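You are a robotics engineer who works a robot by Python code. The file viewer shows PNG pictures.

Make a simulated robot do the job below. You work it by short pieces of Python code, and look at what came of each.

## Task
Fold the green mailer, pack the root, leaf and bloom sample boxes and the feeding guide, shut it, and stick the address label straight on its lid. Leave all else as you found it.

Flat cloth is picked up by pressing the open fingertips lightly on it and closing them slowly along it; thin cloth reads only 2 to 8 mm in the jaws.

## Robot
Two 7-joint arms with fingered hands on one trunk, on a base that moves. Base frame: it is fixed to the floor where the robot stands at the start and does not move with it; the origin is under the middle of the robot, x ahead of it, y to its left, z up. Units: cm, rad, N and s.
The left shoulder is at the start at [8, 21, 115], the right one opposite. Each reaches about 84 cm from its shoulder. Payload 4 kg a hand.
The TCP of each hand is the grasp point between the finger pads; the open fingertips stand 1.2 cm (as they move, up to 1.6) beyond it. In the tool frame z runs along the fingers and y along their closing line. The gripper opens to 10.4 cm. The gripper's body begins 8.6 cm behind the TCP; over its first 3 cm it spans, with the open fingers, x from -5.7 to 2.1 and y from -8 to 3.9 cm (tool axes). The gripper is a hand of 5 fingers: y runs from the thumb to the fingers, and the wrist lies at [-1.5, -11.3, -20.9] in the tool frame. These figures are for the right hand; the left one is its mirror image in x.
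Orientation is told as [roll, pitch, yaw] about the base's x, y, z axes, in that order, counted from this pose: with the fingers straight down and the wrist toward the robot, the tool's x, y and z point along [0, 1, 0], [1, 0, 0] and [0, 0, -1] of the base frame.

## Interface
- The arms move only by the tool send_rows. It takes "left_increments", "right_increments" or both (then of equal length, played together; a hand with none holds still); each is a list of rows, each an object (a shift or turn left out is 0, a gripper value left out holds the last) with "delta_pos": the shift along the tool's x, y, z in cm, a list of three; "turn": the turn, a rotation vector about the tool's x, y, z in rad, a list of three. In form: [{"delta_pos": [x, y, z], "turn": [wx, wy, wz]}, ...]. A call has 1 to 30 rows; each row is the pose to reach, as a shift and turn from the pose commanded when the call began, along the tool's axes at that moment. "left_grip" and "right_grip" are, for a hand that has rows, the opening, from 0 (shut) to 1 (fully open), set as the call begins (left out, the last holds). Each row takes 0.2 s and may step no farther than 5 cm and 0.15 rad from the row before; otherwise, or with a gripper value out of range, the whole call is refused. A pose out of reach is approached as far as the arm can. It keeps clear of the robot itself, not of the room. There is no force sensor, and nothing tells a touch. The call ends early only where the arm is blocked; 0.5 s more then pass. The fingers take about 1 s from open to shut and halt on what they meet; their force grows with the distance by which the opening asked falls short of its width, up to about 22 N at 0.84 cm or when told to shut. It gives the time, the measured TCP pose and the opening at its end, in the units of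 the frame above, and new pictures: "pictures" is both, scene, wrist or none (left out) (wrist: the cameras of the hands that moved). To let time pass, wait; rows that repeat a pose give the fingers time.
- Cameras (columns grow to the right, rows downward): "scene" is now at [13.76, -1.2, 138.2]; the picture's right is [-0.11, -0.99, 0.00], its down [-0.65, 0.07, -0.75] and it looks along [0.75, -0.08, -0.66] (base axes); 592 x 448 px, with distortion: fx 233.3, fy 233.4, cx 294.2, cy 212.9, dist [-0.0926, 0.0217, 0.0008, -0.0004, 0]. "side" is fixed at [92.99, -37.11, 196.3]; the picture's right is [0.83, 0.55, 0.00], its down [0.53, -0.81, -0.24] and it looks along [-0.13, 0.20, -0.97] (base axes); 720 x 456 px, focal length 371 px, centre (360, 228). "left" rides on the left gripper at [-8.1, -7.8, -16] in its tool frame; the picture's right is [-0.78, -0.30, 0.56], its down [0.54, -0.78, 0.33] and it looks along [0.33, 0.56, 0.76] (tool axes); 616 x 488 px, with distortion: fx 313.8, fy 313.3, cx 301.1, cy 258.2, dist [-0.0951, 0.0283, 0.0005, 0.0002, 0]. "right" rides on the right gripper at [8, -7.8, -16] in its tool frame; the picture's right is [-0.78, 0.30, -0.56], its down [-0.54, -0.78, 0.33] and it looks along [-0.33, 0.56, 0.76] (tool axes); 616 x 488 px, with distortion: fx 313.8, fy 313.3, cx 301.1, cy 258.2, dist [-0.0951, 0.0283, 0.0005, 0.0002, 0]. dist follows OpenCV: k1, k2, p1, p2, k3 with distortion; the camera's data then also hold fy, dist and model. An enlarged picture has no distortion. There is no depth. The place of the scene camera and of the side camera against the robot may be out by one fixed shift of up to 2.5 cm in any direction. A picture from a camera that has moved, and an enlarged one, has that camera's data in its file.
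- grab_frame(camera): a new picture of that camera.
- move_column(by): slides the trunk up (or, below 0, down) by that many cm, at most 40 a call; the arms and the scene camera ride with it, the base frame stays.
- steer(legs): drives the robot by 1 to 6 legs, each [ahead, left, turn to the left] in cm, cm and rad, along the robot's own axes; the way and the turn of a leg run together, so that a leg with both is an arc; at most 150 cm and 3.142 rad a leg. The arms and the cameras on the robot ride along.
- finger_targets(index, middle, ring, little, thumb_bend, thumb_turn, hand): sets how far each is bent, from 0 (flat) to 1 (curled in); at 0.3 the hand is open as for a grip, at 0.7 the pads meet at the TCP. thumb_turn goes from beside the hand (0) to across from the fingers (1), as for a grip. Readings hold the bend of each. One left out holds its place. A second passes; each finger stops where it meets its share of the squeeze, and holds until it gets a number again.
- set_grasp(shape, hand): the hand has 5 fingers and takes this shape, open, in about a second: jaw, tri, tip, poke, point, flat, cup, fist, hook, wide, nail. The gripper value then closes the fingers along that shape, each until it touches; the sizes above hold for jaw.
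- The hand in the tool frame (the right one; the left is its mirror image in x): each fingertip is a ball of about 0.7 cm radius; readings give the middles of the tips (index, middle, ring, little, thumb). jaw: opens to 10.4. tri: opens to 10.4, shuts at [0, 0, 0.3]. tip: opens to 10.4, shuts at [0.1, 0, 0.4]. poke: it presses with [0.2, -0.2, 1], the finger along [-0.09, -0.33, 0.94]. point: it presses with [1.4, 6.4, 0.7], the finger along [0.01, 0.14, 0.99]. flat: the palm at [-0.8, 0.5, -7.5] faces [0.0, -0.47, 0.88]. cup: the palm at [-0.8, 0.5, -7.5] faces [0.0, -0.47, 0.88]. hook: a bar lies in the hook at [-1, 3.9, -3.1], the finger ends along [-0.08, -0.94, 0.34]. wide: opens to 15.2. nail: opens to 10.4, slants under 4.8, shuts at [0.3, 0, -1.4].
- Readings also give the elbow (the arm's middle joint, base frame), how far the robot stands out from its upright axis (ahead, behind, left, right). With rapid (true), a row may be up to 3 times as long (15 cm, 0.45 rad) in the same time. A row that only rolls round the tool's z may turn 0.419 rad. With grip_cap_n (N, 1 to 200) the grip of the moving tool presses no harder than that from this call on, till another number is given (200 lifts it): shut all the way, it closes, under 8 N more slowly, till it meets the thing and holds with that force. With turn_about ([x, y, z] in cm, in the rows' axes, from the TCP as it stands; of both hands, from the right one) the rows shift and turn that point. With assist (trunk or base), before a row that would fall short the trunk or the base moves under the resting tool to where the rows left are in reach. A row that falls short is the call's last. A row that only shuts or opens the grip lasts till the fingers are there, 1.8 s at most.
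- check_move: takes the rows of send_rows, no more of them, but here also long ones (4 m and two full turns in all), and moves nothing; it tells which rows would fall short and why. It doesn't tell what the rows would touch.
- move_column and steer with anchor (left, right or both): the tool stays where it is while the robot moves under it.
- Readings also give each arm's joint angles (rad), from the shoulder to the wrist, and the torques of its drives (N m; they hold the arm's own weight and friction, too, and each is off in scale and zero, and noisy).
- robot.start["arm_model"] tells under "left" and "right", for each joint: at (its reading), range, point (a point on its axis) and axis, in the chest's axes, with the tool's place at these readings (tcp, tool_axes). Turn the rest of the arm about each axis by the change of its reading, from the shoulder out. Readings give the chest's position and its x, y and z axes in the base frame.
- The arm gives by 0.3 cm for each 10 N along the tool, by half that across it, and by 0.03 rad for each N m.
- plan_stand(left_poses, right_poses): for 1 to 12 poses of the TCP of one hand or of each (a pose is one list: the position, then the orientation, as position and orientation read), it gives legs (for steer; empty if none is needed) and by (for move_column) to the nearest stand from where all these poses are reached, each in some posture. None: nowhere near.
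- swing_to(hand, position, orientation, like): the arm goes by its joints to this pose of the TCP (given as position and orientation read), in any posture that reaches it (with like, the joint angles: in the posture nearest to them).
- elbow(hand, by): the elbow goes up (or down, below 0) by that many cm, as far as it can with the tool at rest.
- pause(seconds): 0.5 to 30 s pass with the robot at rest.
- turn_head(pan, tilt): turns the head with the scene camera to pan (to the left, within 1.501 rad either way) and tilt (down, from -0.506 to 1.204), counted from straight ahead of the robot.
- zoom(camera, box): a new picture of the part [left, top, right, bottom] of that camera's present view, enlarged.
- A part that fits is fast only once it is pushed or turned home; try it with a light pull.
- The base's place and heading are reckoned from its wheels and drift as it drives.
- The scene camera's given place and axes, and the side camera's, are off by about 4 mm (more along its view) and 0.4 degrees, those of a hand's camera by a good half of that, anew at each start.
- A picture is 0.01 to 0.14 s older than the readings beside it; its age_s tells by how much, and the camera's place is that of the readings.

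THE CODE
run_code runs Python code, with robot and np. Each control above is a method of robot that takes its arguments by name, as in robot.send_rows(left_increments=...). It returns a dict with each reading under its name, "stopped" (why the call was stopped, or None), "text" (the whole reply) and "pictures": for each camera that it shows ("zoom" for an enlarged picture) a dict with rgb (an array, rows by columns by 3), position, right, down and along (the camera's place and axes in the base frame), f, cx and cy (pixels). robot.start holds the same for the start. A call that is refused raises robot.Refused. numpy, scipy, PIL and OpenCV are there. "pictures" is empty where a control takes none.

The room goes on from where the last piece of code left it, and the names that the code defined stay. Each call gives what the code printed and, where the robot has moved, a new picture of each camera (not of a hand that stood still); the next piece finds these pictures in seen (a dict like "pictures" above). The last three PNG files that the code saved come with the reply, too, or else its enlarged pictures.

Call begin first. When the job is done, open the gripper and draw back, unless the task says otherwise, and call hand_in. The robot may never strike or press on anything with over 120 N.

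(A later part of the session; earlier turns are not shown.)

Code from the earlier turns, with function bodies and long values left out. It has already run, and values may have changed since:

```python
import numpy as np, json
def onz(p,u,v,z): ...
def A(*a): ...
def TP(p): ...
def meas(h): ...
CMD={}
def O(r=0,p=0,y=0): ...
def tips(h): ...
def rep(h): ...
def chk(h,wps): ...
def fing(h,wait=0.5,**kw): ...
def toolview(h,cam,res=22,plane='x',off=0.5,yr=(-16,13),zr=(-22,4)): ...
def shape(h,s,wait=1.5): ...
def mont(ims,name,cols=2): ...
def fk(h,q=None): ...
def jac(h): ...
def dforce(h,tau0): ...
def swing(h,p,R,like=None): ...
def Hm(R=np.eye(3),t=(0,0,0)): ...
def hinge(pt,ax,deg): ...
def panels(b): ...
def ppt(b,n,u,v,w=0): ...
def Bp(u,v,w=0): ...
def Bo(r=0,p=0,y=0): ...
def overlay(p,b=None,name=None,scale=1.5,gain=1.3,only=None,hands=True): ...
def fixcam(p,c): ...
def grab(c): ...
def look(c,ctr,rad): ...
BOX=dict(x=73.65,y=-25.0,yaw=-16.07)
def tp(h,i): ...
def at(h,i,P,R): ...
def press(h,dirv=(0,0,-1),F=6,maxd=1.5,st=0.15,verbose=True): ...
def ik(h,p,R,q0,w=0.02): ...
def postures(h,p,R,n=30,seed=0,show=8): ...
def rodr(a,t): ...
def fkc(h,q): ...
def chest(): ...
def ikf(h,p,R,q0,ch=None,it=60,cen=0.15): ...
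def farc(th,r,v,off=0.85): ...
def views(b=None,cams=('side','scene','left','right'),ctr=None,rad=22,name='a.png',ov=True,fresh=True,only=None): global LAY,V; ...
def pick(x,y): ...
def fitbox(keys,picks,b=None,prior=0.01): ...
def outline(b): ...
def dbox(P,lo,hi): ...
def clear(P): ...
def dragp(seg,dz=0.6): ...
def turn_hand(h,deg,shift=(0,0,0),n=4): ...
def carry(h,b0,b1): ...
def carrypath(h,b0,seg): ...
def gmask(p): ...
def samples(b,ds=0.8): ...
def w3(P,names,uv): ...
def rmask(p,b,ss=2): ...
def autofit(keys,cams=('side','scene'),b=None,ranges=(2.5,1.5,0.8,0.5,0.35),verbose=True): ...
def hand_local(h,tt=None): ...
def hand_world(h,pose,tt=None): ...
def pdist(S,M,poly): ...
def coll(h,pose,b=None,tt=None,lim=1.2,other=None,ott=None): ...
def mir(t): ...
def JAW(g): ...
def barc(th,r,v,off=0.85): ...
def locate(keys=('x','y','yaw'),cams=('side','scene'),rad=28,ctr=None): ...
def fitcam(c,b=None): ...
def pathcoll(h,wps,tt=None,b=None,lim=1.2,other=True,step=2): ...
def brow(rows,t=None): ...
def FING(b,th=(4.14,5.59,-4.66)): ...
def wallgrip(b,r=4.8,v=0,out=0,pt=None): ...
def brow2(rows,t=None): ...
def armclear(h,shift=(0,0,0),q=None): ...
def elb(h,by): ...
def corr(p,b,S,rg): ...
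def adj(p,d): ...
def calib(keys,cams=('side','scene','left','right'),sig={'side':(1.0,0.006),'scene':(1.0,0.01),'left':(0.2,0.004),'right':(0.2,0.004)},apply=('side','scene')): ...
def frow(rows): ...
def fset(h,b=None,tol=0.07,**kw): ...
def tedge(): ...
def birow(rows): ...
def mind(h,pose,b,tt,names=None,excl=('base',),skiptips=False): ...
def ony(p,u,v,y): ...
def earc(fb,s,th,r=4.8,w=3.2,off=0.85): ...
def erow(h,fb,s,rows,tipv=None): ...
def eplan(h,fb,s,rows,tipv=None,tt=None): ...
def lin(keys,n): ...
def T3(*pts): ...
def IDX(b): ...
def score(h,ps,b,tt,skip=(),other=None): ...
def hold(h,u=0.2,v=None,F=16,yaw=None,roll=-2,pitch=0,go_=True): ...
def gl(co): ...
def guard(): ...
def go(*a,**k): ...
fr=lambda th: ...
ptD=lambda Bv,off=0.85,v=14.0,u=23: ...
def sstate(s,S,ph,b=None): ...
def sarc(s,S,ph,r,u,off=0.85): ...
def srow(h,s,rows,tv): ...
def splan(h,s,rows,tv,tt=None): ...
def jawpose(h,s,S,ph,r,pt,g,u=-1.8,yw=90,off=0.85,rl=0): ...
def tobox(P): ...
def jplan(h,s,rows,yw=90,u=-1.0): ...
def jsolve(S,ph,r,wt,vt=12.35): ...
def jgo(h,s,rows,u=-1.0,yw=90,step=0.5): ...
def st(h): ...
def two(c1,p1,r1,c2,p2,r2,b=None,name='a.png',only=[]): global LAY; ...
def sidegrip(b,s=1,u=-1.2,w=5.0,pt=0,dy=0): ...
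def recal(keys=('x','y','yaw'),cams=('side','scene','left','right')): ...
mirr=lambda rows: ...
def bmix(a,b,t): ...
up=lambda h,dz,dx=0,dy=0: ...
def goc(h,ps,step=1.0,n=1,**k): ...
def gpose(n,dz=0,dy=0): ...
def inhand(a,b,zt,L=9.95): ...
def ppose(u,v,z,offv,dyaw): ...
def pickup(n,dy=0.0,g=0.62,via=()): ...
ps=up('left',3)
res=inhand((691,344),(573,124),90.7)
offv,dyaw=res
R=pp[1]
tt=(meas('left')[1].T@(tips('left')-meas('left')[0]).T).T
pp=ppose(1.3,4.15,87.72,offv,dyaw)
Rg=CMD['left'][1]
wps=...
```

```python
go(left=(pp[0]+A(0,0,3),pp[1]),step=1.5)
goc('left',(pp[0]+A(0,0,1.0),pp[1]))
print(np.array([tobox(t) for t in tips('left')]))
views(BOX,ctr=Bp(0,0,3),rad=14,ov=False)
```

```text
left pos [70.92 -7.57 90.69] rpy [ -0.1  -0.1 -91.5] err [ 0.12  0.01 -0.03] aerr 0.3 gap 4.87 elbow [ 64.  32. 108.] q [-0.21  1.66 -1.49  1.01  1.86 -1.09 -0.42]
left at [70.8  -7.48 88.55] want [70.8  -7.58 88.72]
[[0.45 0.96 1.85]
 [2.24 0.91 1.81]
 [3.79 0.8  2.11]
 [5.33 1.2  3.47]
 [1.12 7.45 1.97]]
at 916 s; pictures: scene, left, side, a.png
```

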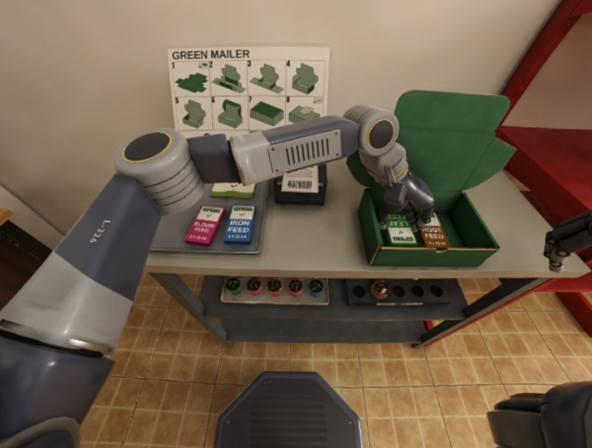

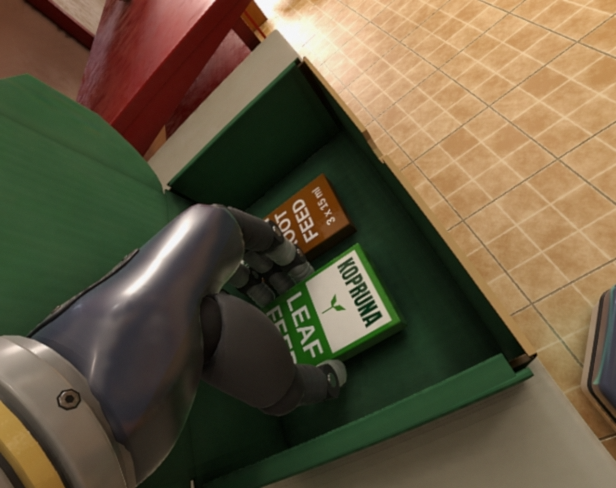

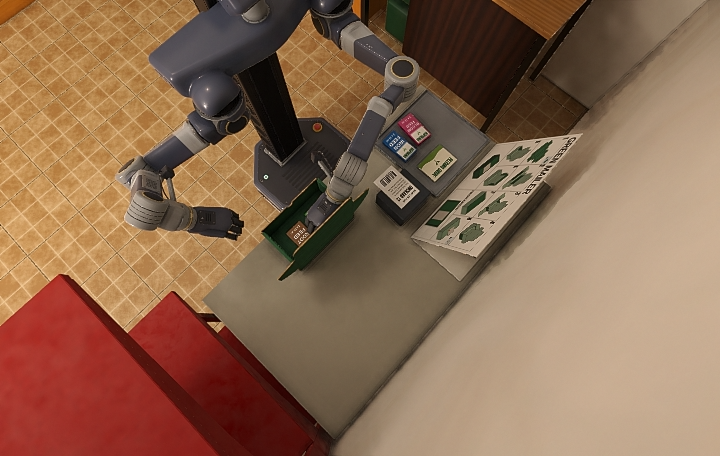

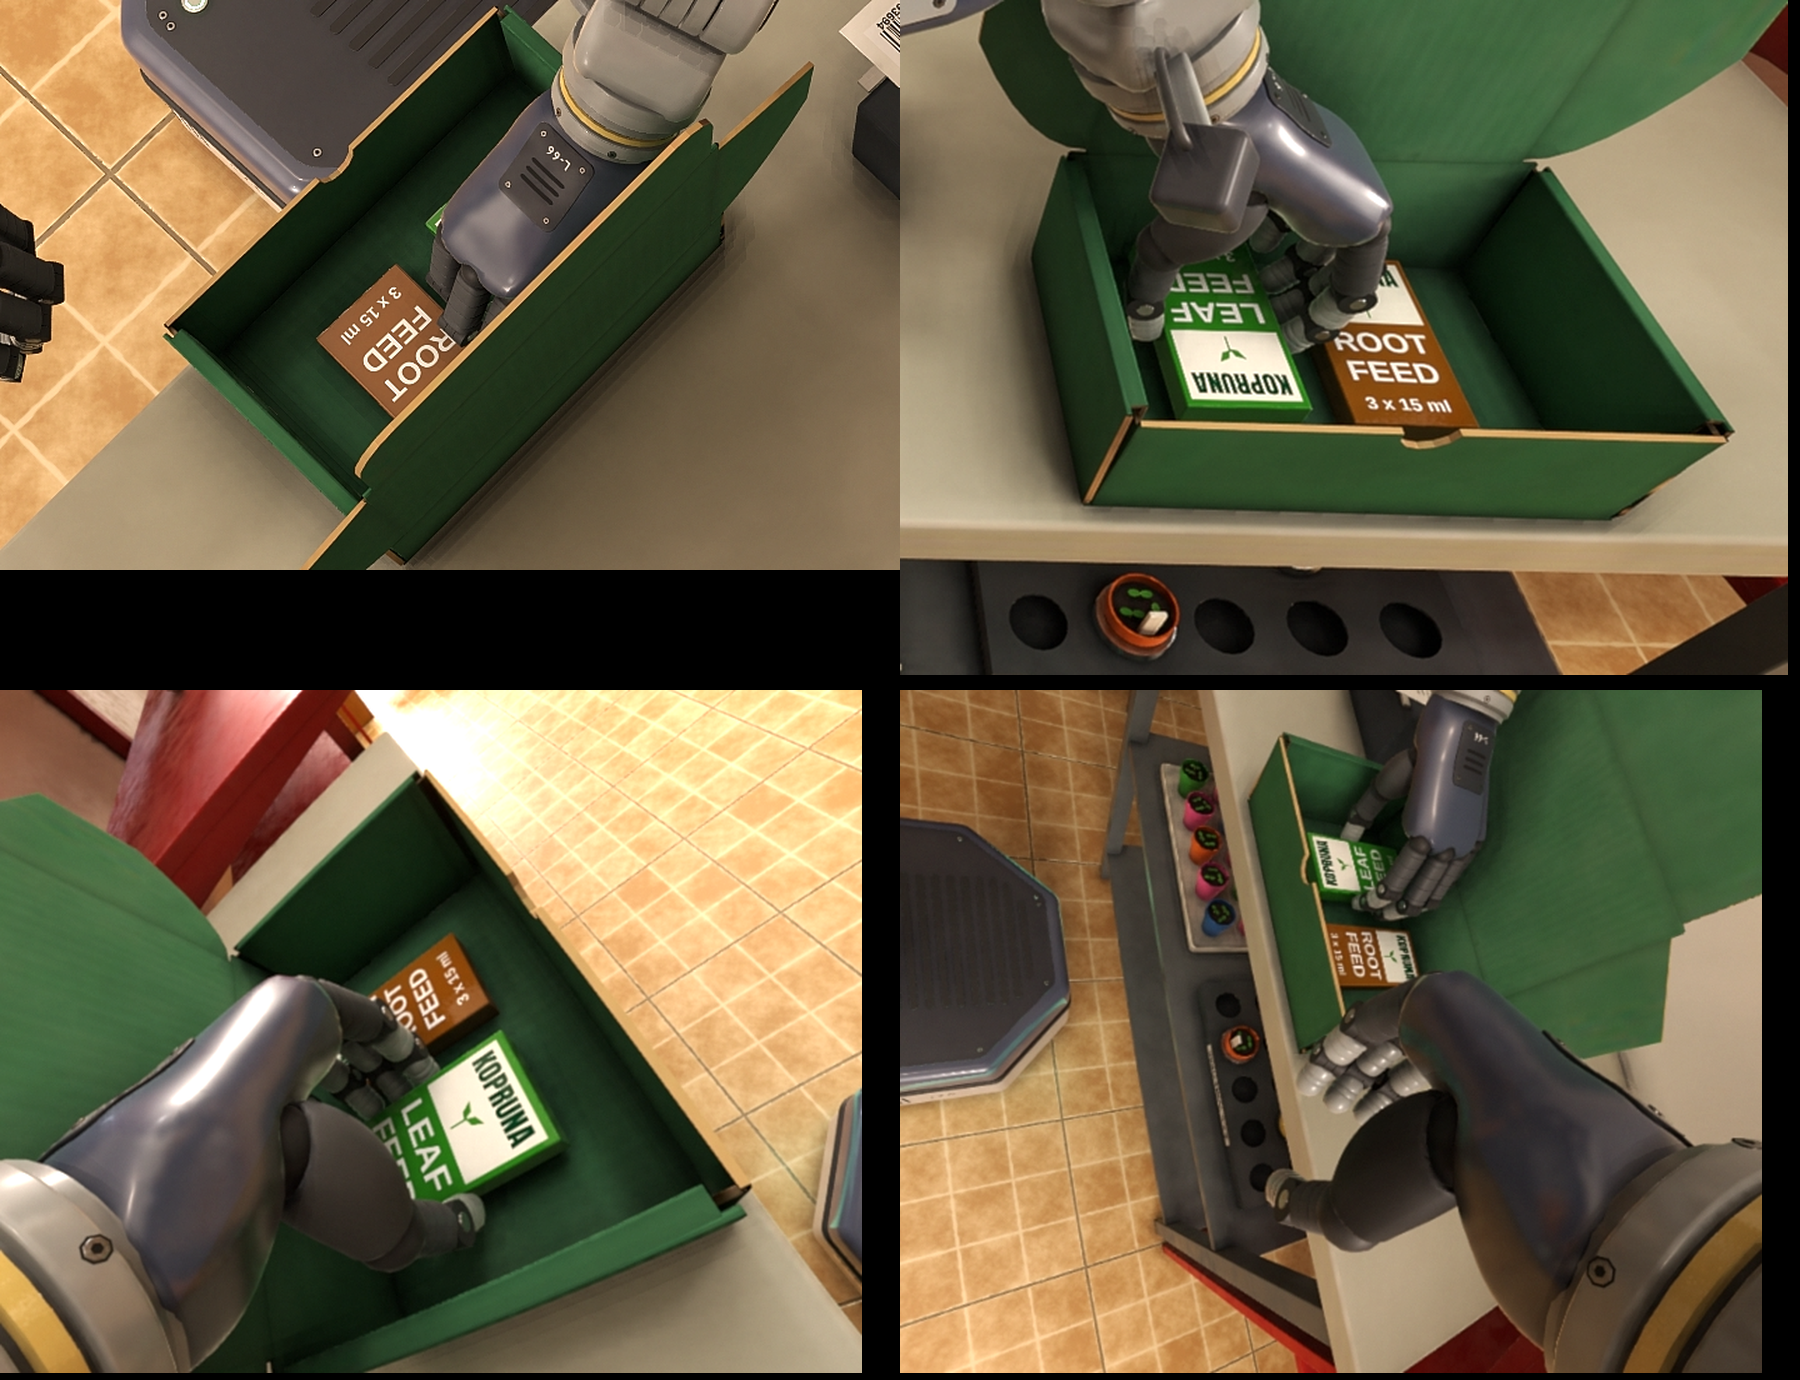

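```python
go(left=up('left',-0.85),step=0.5)
go(left=CMD['left'],lg=0.56); robot.pause(seconds=0.5)
print(np.array([tobox(t) for t in tips('left')]))
go(left=[up('left',2.5),up('left',7,dx=-0.4),up('left',11,dx=-2)],step=1.5)
views(BOX,ctr=Bp(0,0,3),rad=14,ov=False)
```

```text
left pos [70.6  -7.41 87.82] rpy [ -0.1  -0.1 -91.5] err [-0.11  0.13  0.05] aerr 0.3 gap 4.87 elbow [ 64.  33. 107.] q [-0.2   1.63 -1.53  1.04  1.85 -1.03 -0.43]
left pos [70.78 -7.49 87.95] rpy [ -0.1  -0.1 -91.5] err [0.07 0.05 0.18] aerr 0.3 gap 5.81 elbow [ 64.  33. 107.] q [-0.2   1.63 -1.53  1.03  1.86 -1.03 -0.43]
[[0.53 0.4  1.3 ]
 [2.13 0.43 1.2 ]
 [3.78 0.38 1.68]
 [5.28 0.17 2.86]
 [1.1  7.8  1.3 ]]
left pos [68.74 -7.71 98.87] rpy [ -0.1  -0.1 -91.5] err [ 0.04 -0.17  0.1 ] aerr 0.3 gap 5.81 elbow [ 63.  32. 113.] q [-0.22  1.82 -1.44  1.01  1.93 -1.2  -0.35]
at 920 s; pictures: scene, left, side, a.png
```

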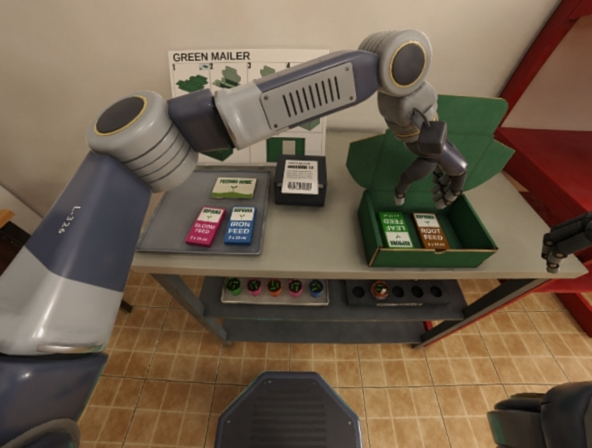

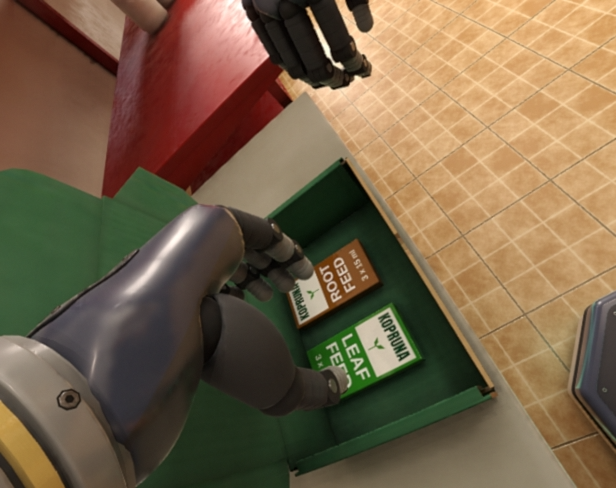

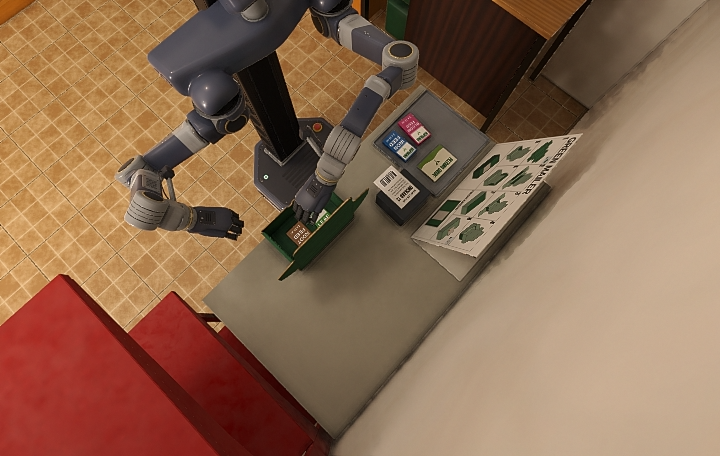

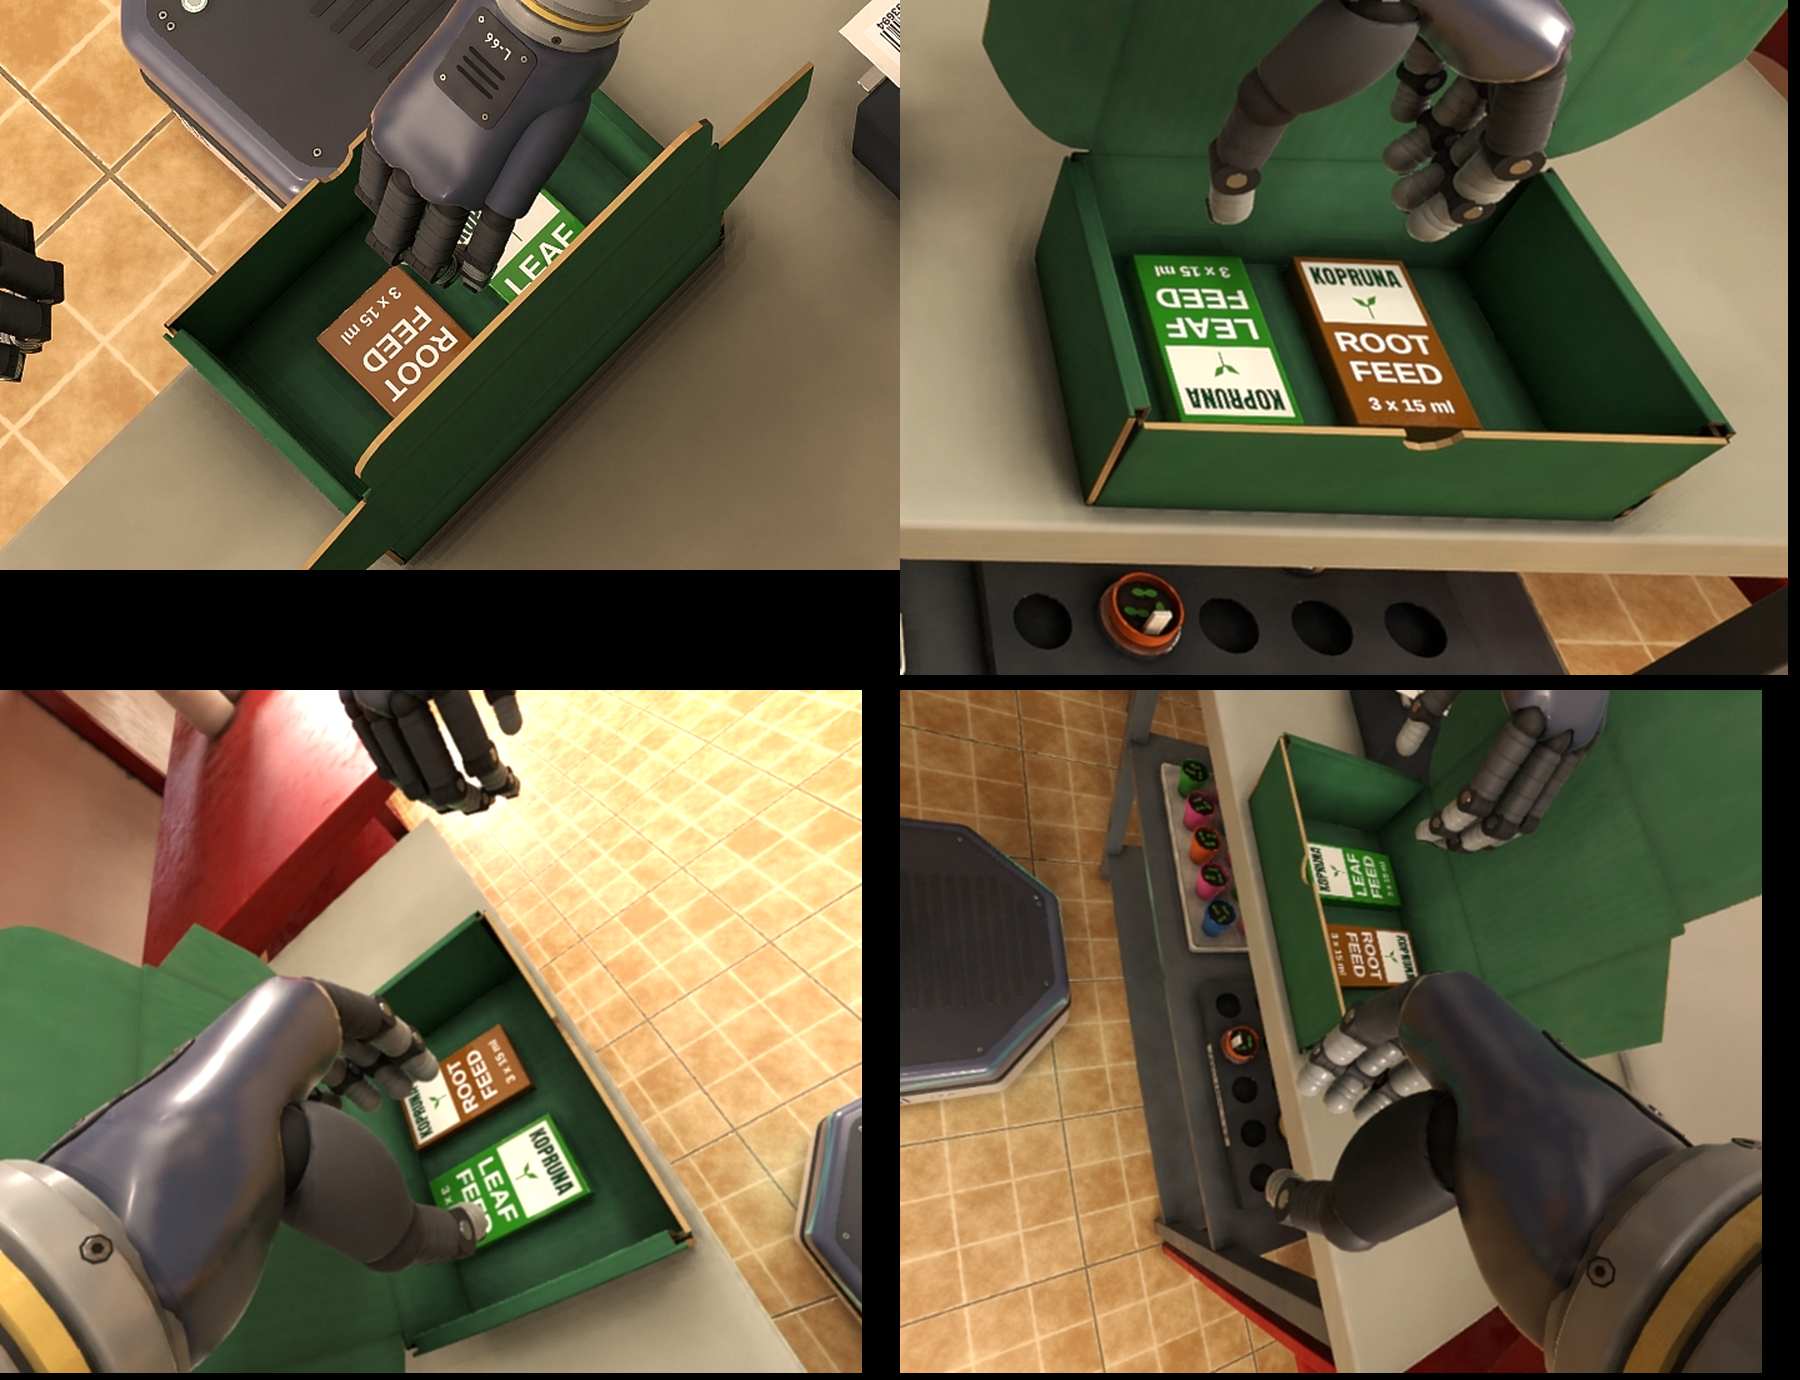

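```python
gp=gpose('BLOOM',dz=7); print(gp)
Rg=CMD['left'][1]
wps=[(A(66.5,0,99),Rg),(A(66.5,25,99),gp[1]),(gp[0]+A(-1,0,3),gp[1]),gp]
print(chk('left',wps))
go(left=wps,step=3.0)
two('left',A(72,31,87.6),9,'scene',A(72,31,87.6),11)
```

```text
(array([71.3 , 34.49, 94.65]), array([[ 0.99, -0.12,  0.  ],
       [-0.12, -0.99,  0.  ],
       [ 0.  ,  0.  , -1.  ]]))
every row is in reach
left fingertips at the last pose, as now bent (base frame): [[74.6, 18.3, 94.3], [76.2, 17.8, 94.3], [77.8, 17.4, 94.7], [79.1, 16.6, 95.9], [77.3, 25.1, 94.4]]
left pos [71.32 34.63 94.44] rpy [  0.2   0.1 -96.8] err [ 0.02  0.14 -0.21] aerr 0.2 gap 5.81 elbow [ 51.  62. 104.] q [ 0.92  1.53 -1.18  1.48  2.07 -1.64 -1.01]
at 924 s; pictures: scene, left, side, a.png
```

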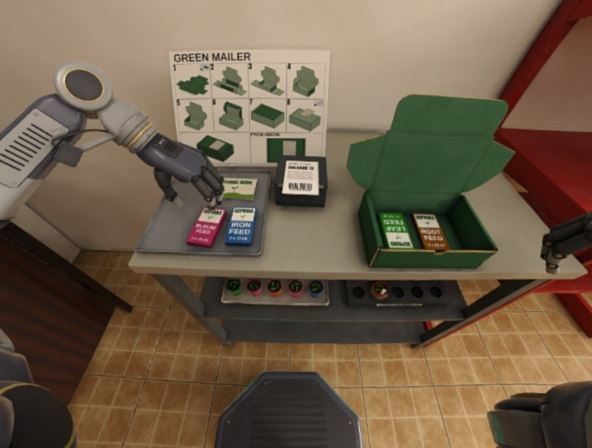

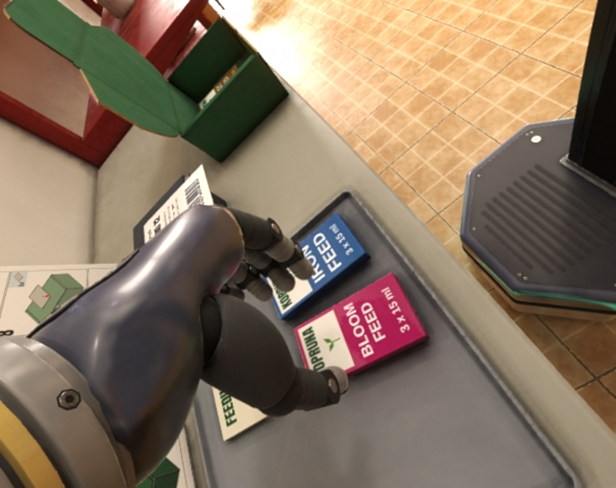

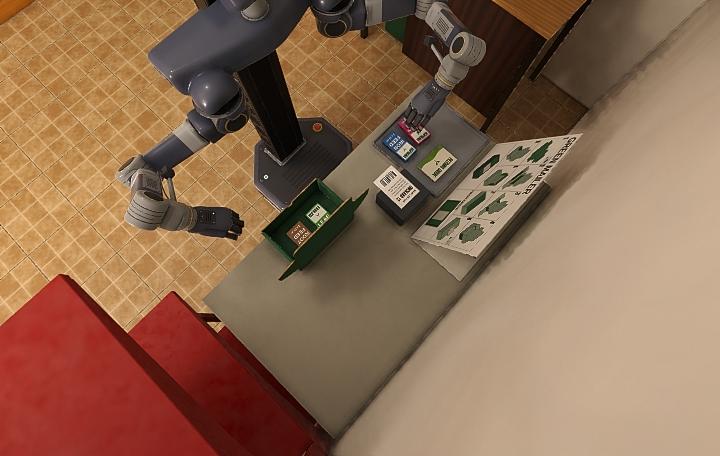

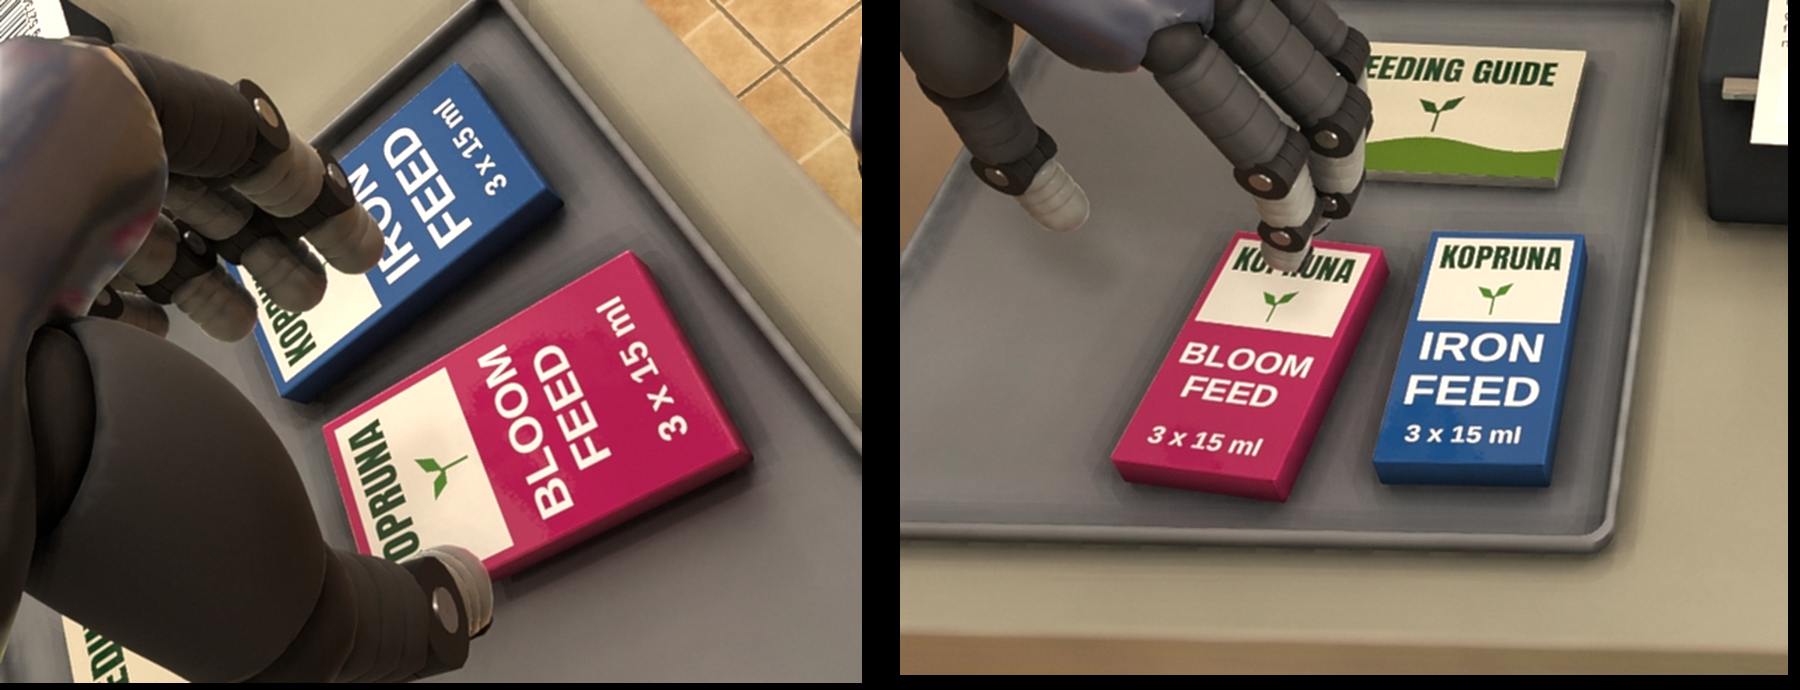

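```python
z=87.65
for n,px in [('B_FR',(630,251)),('B_FL',(748,449)),('B_BR',(323,427)),('I_FL',(551,196)),('I_FR',(457,64)),('I_BL',(280,391))]:
    print(n,onz(*pick(*px),z))
for n,px in [('B_FR',(1281,480)),('B_FL',(1111,462)),('B_BR',(1385,247)),('B_BL',(1234,232)),('I_FL',(1373,461)),('I_FR',(1550,464)),('I_BL',(1433,232))]:
    print(n,onz(*pick(*px),z))
print(T3((630,251),(1281,480)),T3((748,449),(1111,462)),T3((323,427),(1385,247)),T3((551,196),(1373,461)),T3((280,391),(1433,232)))
print(tips('left'))
```

```text
B_FR [66.24 32.6  87.65]
B_FL [66.79 38.   87.65]
B_BR [76.03 31.26 87.65]
I_FL [67.02 29.96 87.65]
I_FR [66.98 24.35 87.65]
I_BL [76.85 29.44 87.65]
B_FR [66.32 32.28 87.65]
B_FL [66.9  37.86 87.65]
B_BR [76.3  31.06 87.65]
B_BL [76.92 36.69 87.65]
I_FL [67.09 29.52 87.65]
I_FR [67.08 23.85 87.65]
I_BL [77.06 29.48 87.65]
(array([66.36, 32.42, 87.42]), np.float64(0.11)) (array([66.86, 37.93, 87.59]), np.float64(0.08)) (array([76.23, 31.12, 87.54]), np.float64(0.13)) (array([67.17, 29.68, 87.33]), np.float64(0.13)) (array([76.89, 29.45, 87.74]), np.float64(0.07))
[[70.36 31.09 94.08]
 [71.95 30.95 93.99]
 [73.58 30.71 94.47]
 [75.08 30.21 95.66]
 [71.76 38.28 94.06]]
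at 924 s; pictures: none, as the robot has not moved
```

```python
Rb=O(0,0,-97.3)
go(left=(A(71.2,34.55,91.5),Rb),lg=0.60,step=1.5)
goc('left',(A(71.2,34.55,89.2),Rb))
print(tips('left'))
two('left',A(72,33,87.6),7,'scene',A(72,33,87.6),8)
```

```text
left pos [71.16 34.61 91.67] rpy [  0.    0.2 -97.3] err [-0.04  0.06  0.17] aerr 0.2 gap 6.19 elbow [ 51.  62. 103.] q [ 0.93  1.5  -1.23  1.5   2.05 -1.61 -1.05]
left at [71.31 34.59 89.15] want [71.2  34.55 89.2 ]
[[70.29 30.87 88.74]
 [71.94 30.71 88.68]
 [73.53 30.53 89.12]
 [74.96 29.95 90.33]
 [71.83 38.42 88.93]]
at 927 s; pictures: scene, left, side, a.png
```

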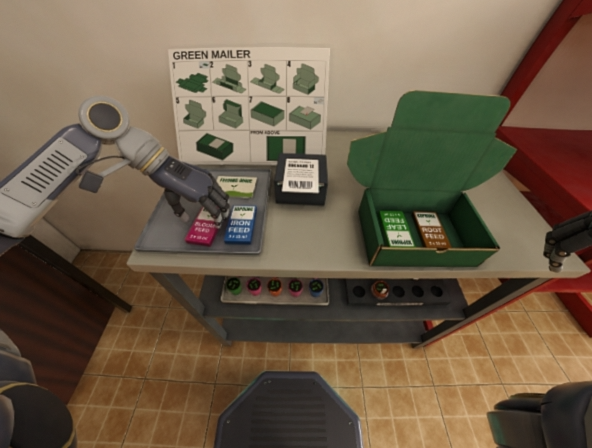

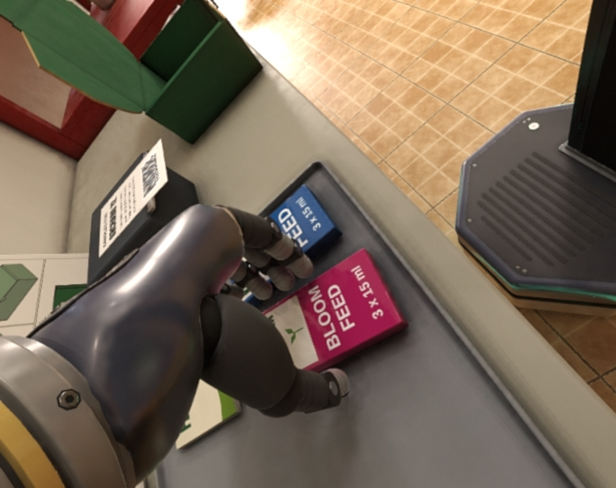

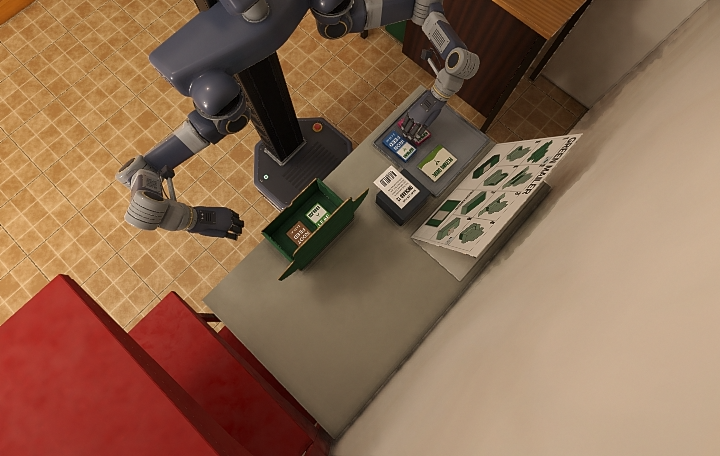

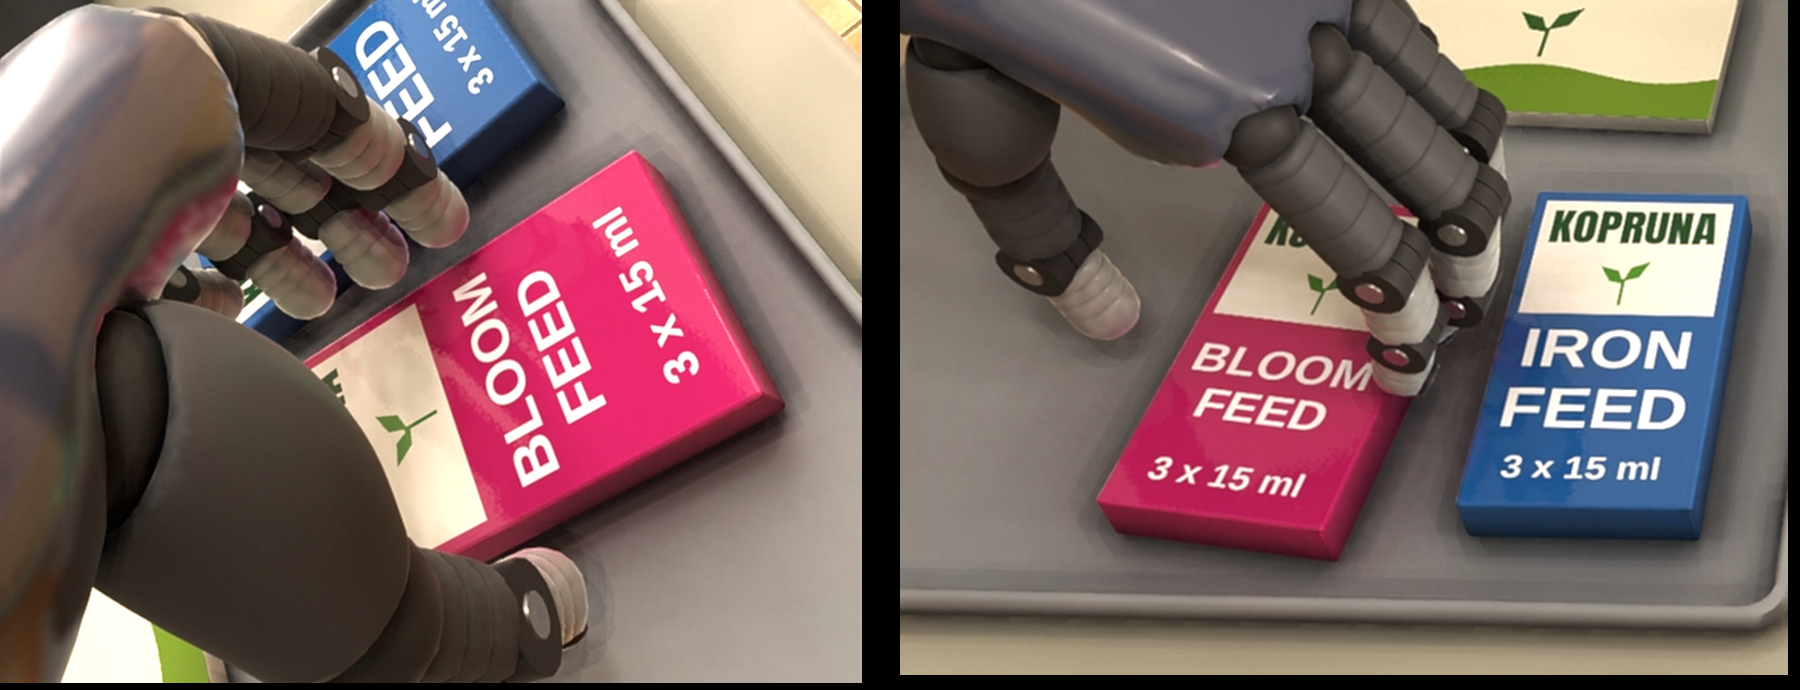

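```python
go(left=up('left',-1.5,dy=-0.05),step=0.5)
print(tips('left'))
two('left',A(72,33,87.6),7,'scene',A(72,33,87.6),8)
```

```text
left pos [71.18 34.69 87.69] rpy [  0.1   0.1 -97.3] err [-0.09  0.08  0.12] aerr 0.2 gap 6.21 elbow [ 50.  62. 100.] q [ 0.95  1.41 -1.29  1.52  1.98 -1.55 -1.1 ]
[[70.16 30.97 87.28]
 [71.81 30.81 87.22]
 [73.4  30.63 87.67]
 [74.83 30.05 88.87]
 [71.7  38.52 87.47]]
at 928 s; pictures: scene, left, side, a.png
```

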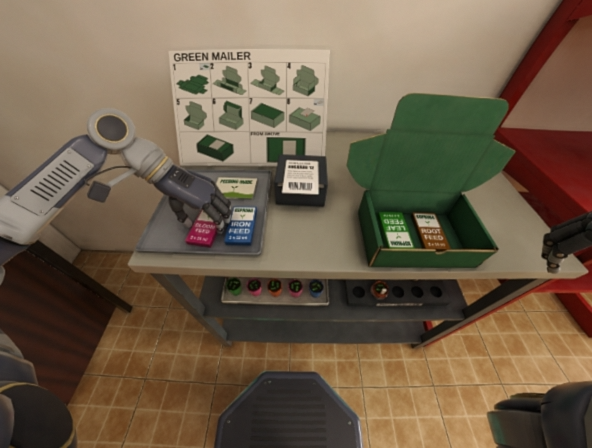

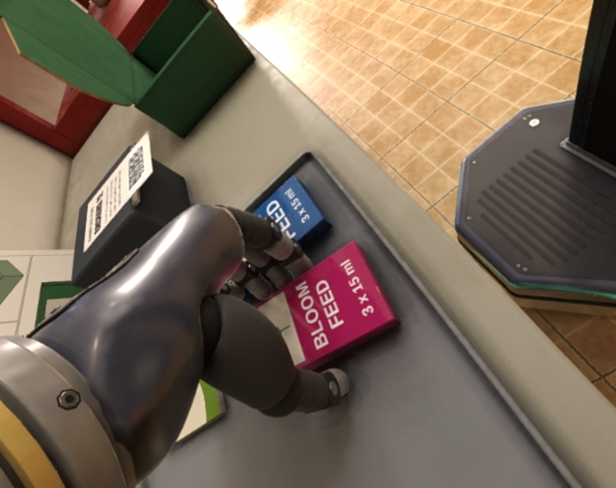

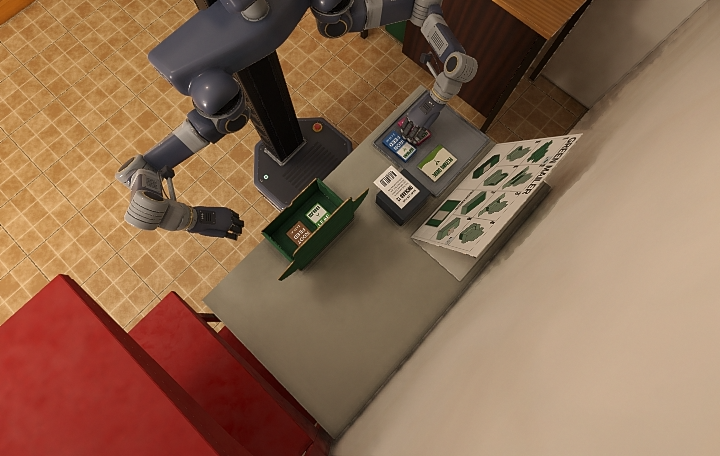

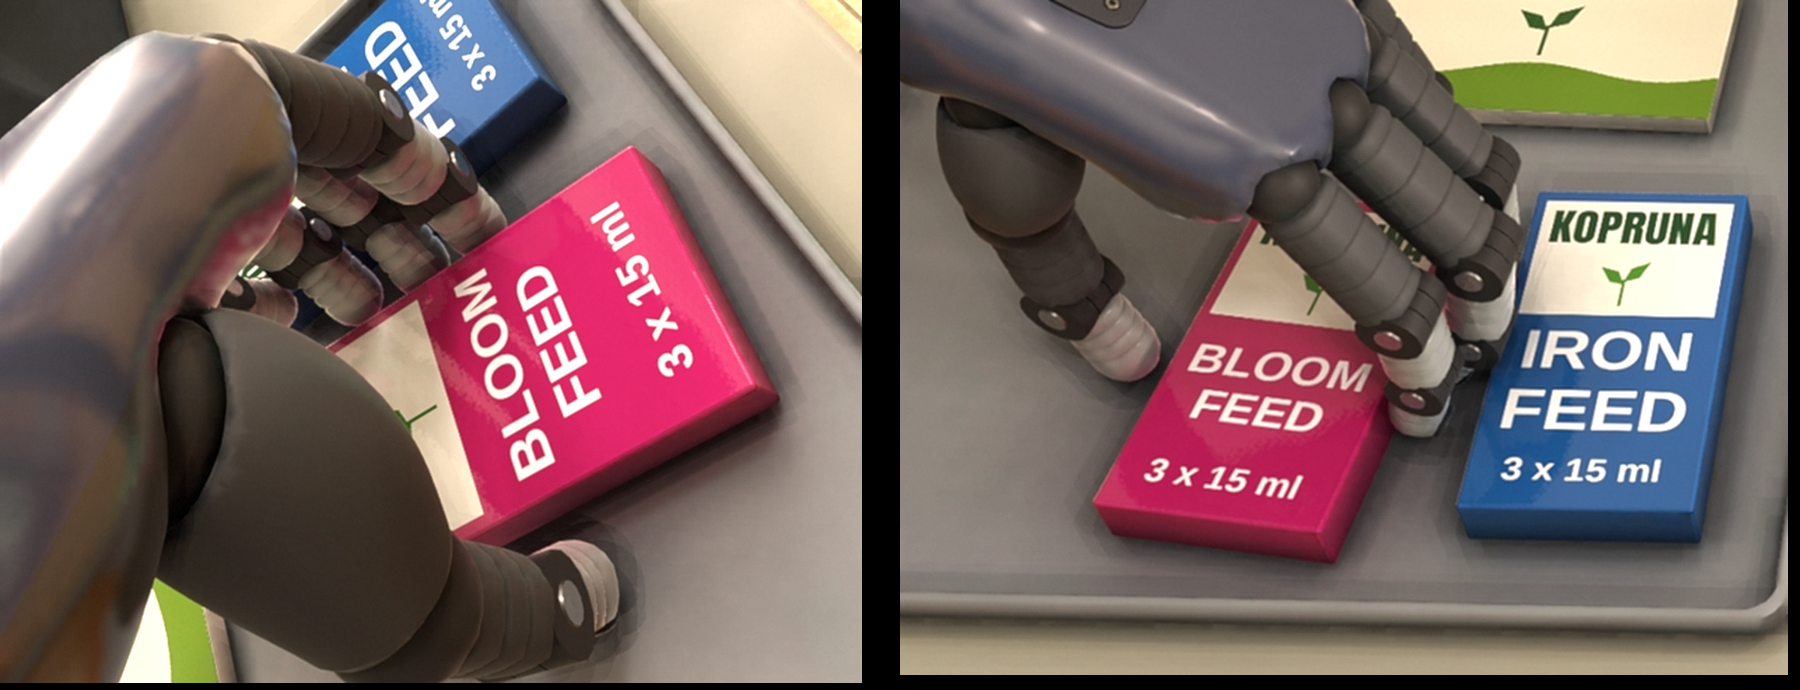

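```python
go(left=CMD['left'],lg=0.0,cap=10); robot.pause(seconds=0.6)
go(left=up('left',3,dy=0.3),step=1.0)
print(tips('left'))
two('left',meas('left')[0],7,'scene',meas('left')[0],10)
```

```text
left pos [71.19 34.7  87.65] rpy [  0.1   0.2 -97.3] err [-0.08  0.09  0.08] aerr 0.2 gap 4.87 elbow [ 50.  62. 100.] q [ 0.95  1.41 -1.29  1.52  1.98 -1.55 -1.1 ]
left pos [71.33 34.99 90.6 ] rpy [  0.    0.2 -97.3] err [0.06 0.08 0.03] aerr 0.2 gap 4.8 elbow [ 50.  62. 102.] q [ 0.94  1.46 -1.23  1.51  2.02 -1.61 -1.07]
[[70.37 32.01 90.16]
 [71.95 31.85 90.15]
 [73.68 31.65 90.54]
 [75.21 31.58 91.8 ]
 [71.67 38.37 90.34]]
at 932 s; pictures: scene, left, side, a.png
```

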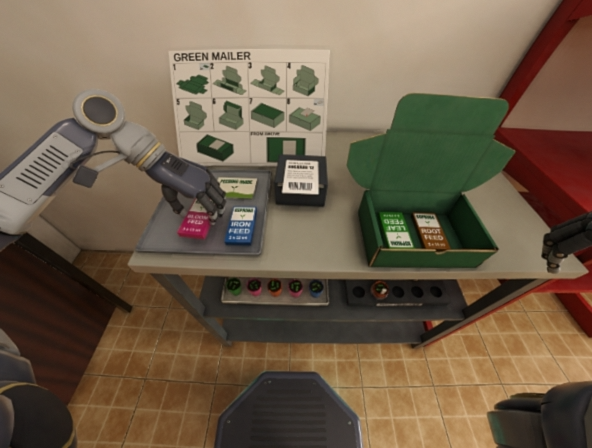

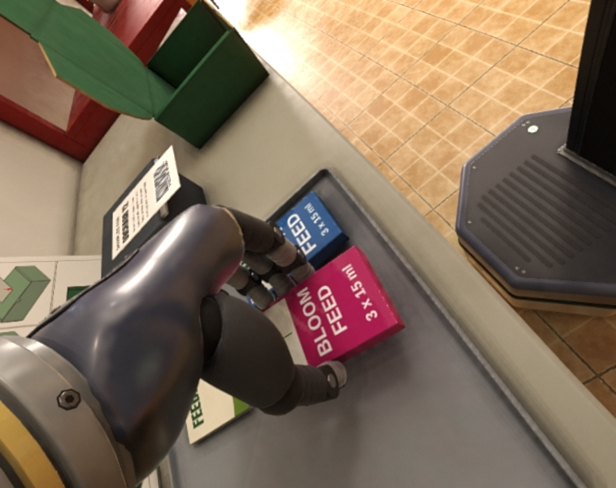

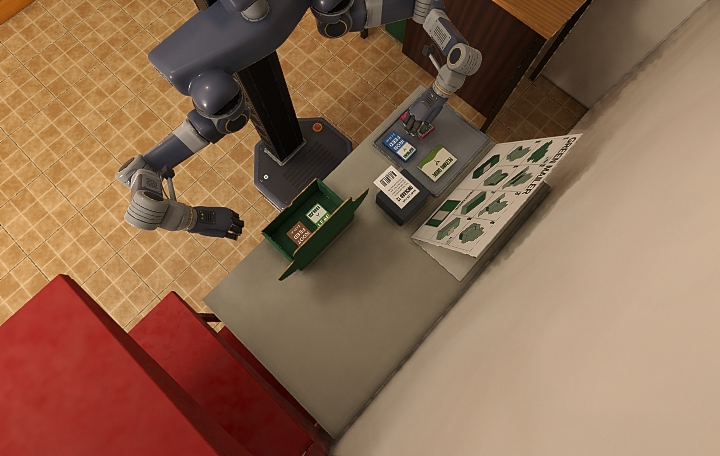

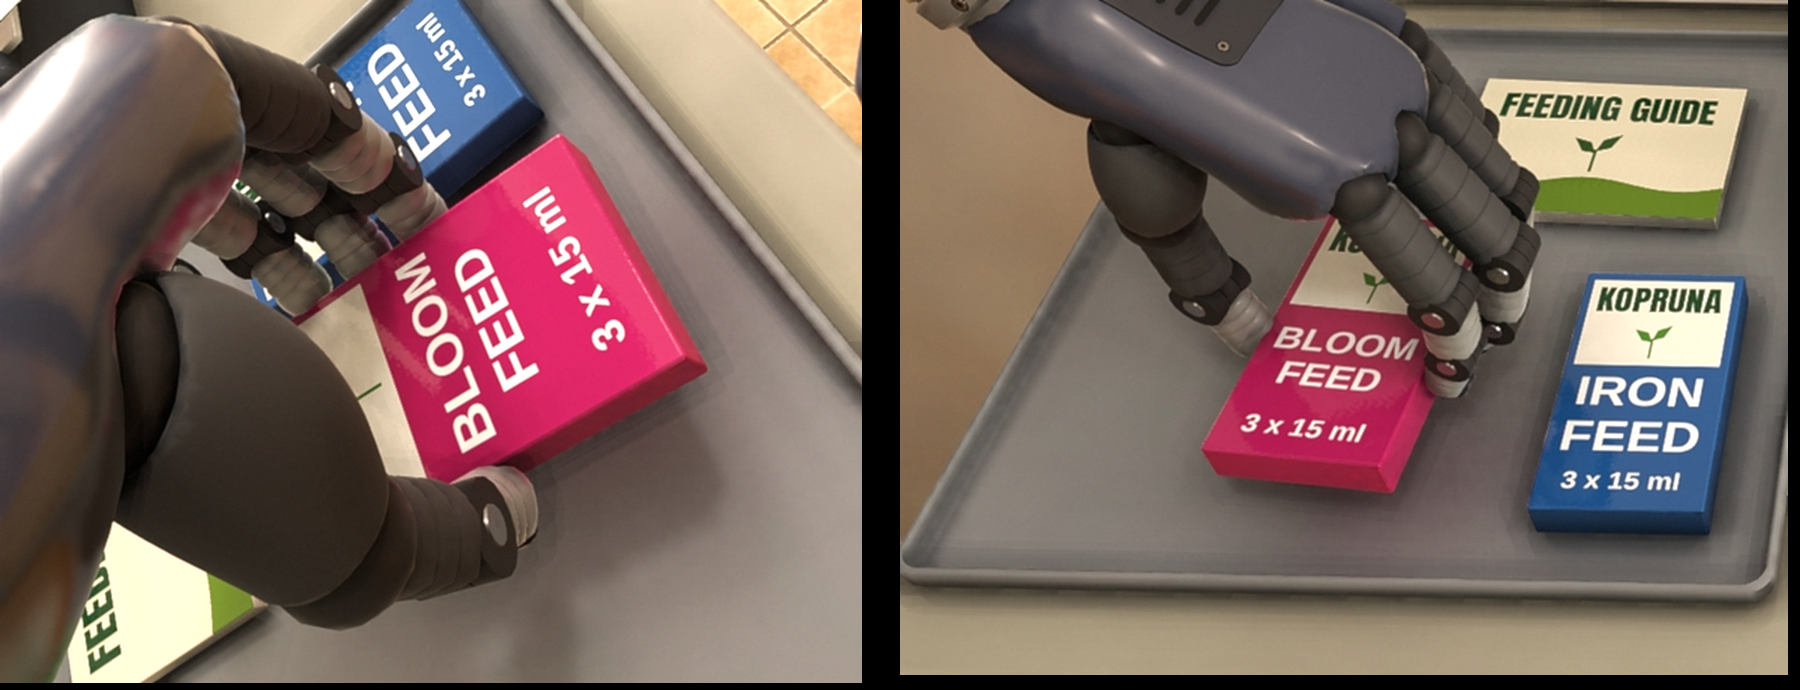

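```python
offv,dyaw=inhand((677,349),(558,134),90.6)
pp=ppose(1.3,0.4,87.72+1.25,offv,dyaw); print(pp)
Rg=CMD['left'][1]
wps=[(A(69,35,98.5),Rg),(A(66.5,25,98.5),Rg),(A(66.5,0,98.5),pp[1]),(pp[0]+A(-1.5,0,9.5),pp[1]),(pp[0]+A(0,0,7),pp[1])]
print(chk('left',wps))
go(left=wps,step=3.0)
go(left=(pp[0]+A(0,0,3),pp[1]),step=1.5)
goc('left',(pp[0]+A(0,0,1.0),pp[1]))
print(np.array([tobox(t) for t in tips('left')]))
views(BOX,ctr=Bp(0,0,3),rad=14,ov=False)
```

```text
centre [71.84 35.18 90.6 ] yaw -6.0 w 5.22 off [0.51 0.19 0.  ]
(array([ 70.41, -11.36,  88.97]), array([[ 1.  , -0.04,  0.  ],
       [-0.04, -1.  ,  0.  ],
       [ 0.  ,  0.  , -1.  ]]))
every row is in reach
left fingertips at the last pose, as now bent (base frame): [[66.1, -26.3, 95.7], [67.8, -26.6, 95.7], [69.4, -26.9, 96.1], [70.9, -27.0, 97.3], [68.1, -20.1, 95.8]]
left pos [ 70.44 -11.18  96.08] rpy [  0.1   0.2 -92.1] err [0.03 0.18 0.11] aerr 0.3 gap 4.78 elbow [ 63.  28. 111.] q [-0.36  1.75 -1.44  0.82  1.88 -1.19 -0.45]
left pos [ 70.4  -11.1   91.96] rpy [  0.    0.2 -92.1] err [-0.01  0.25 -0.01] aerr 0.2 gap 4.78 elbow [ 64.  29. 109.] q [-0.34  1.68 -1.49  0.86  1.86 -1.11 -0.45]
left at [ 70.53 -11.31  90.11] want [ 70.41 -11.36  89.97]
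[[ 0.18 -2.84  3.37]
 [ 1.88 -2.86  3.36]
 [ 3.54 -2.9   3.75]
 [ 5.14 -2.78  5.01]
 [ 1.06  3.6   3.58]]
at 939 s; pictures: scene, left, side, a.png
```

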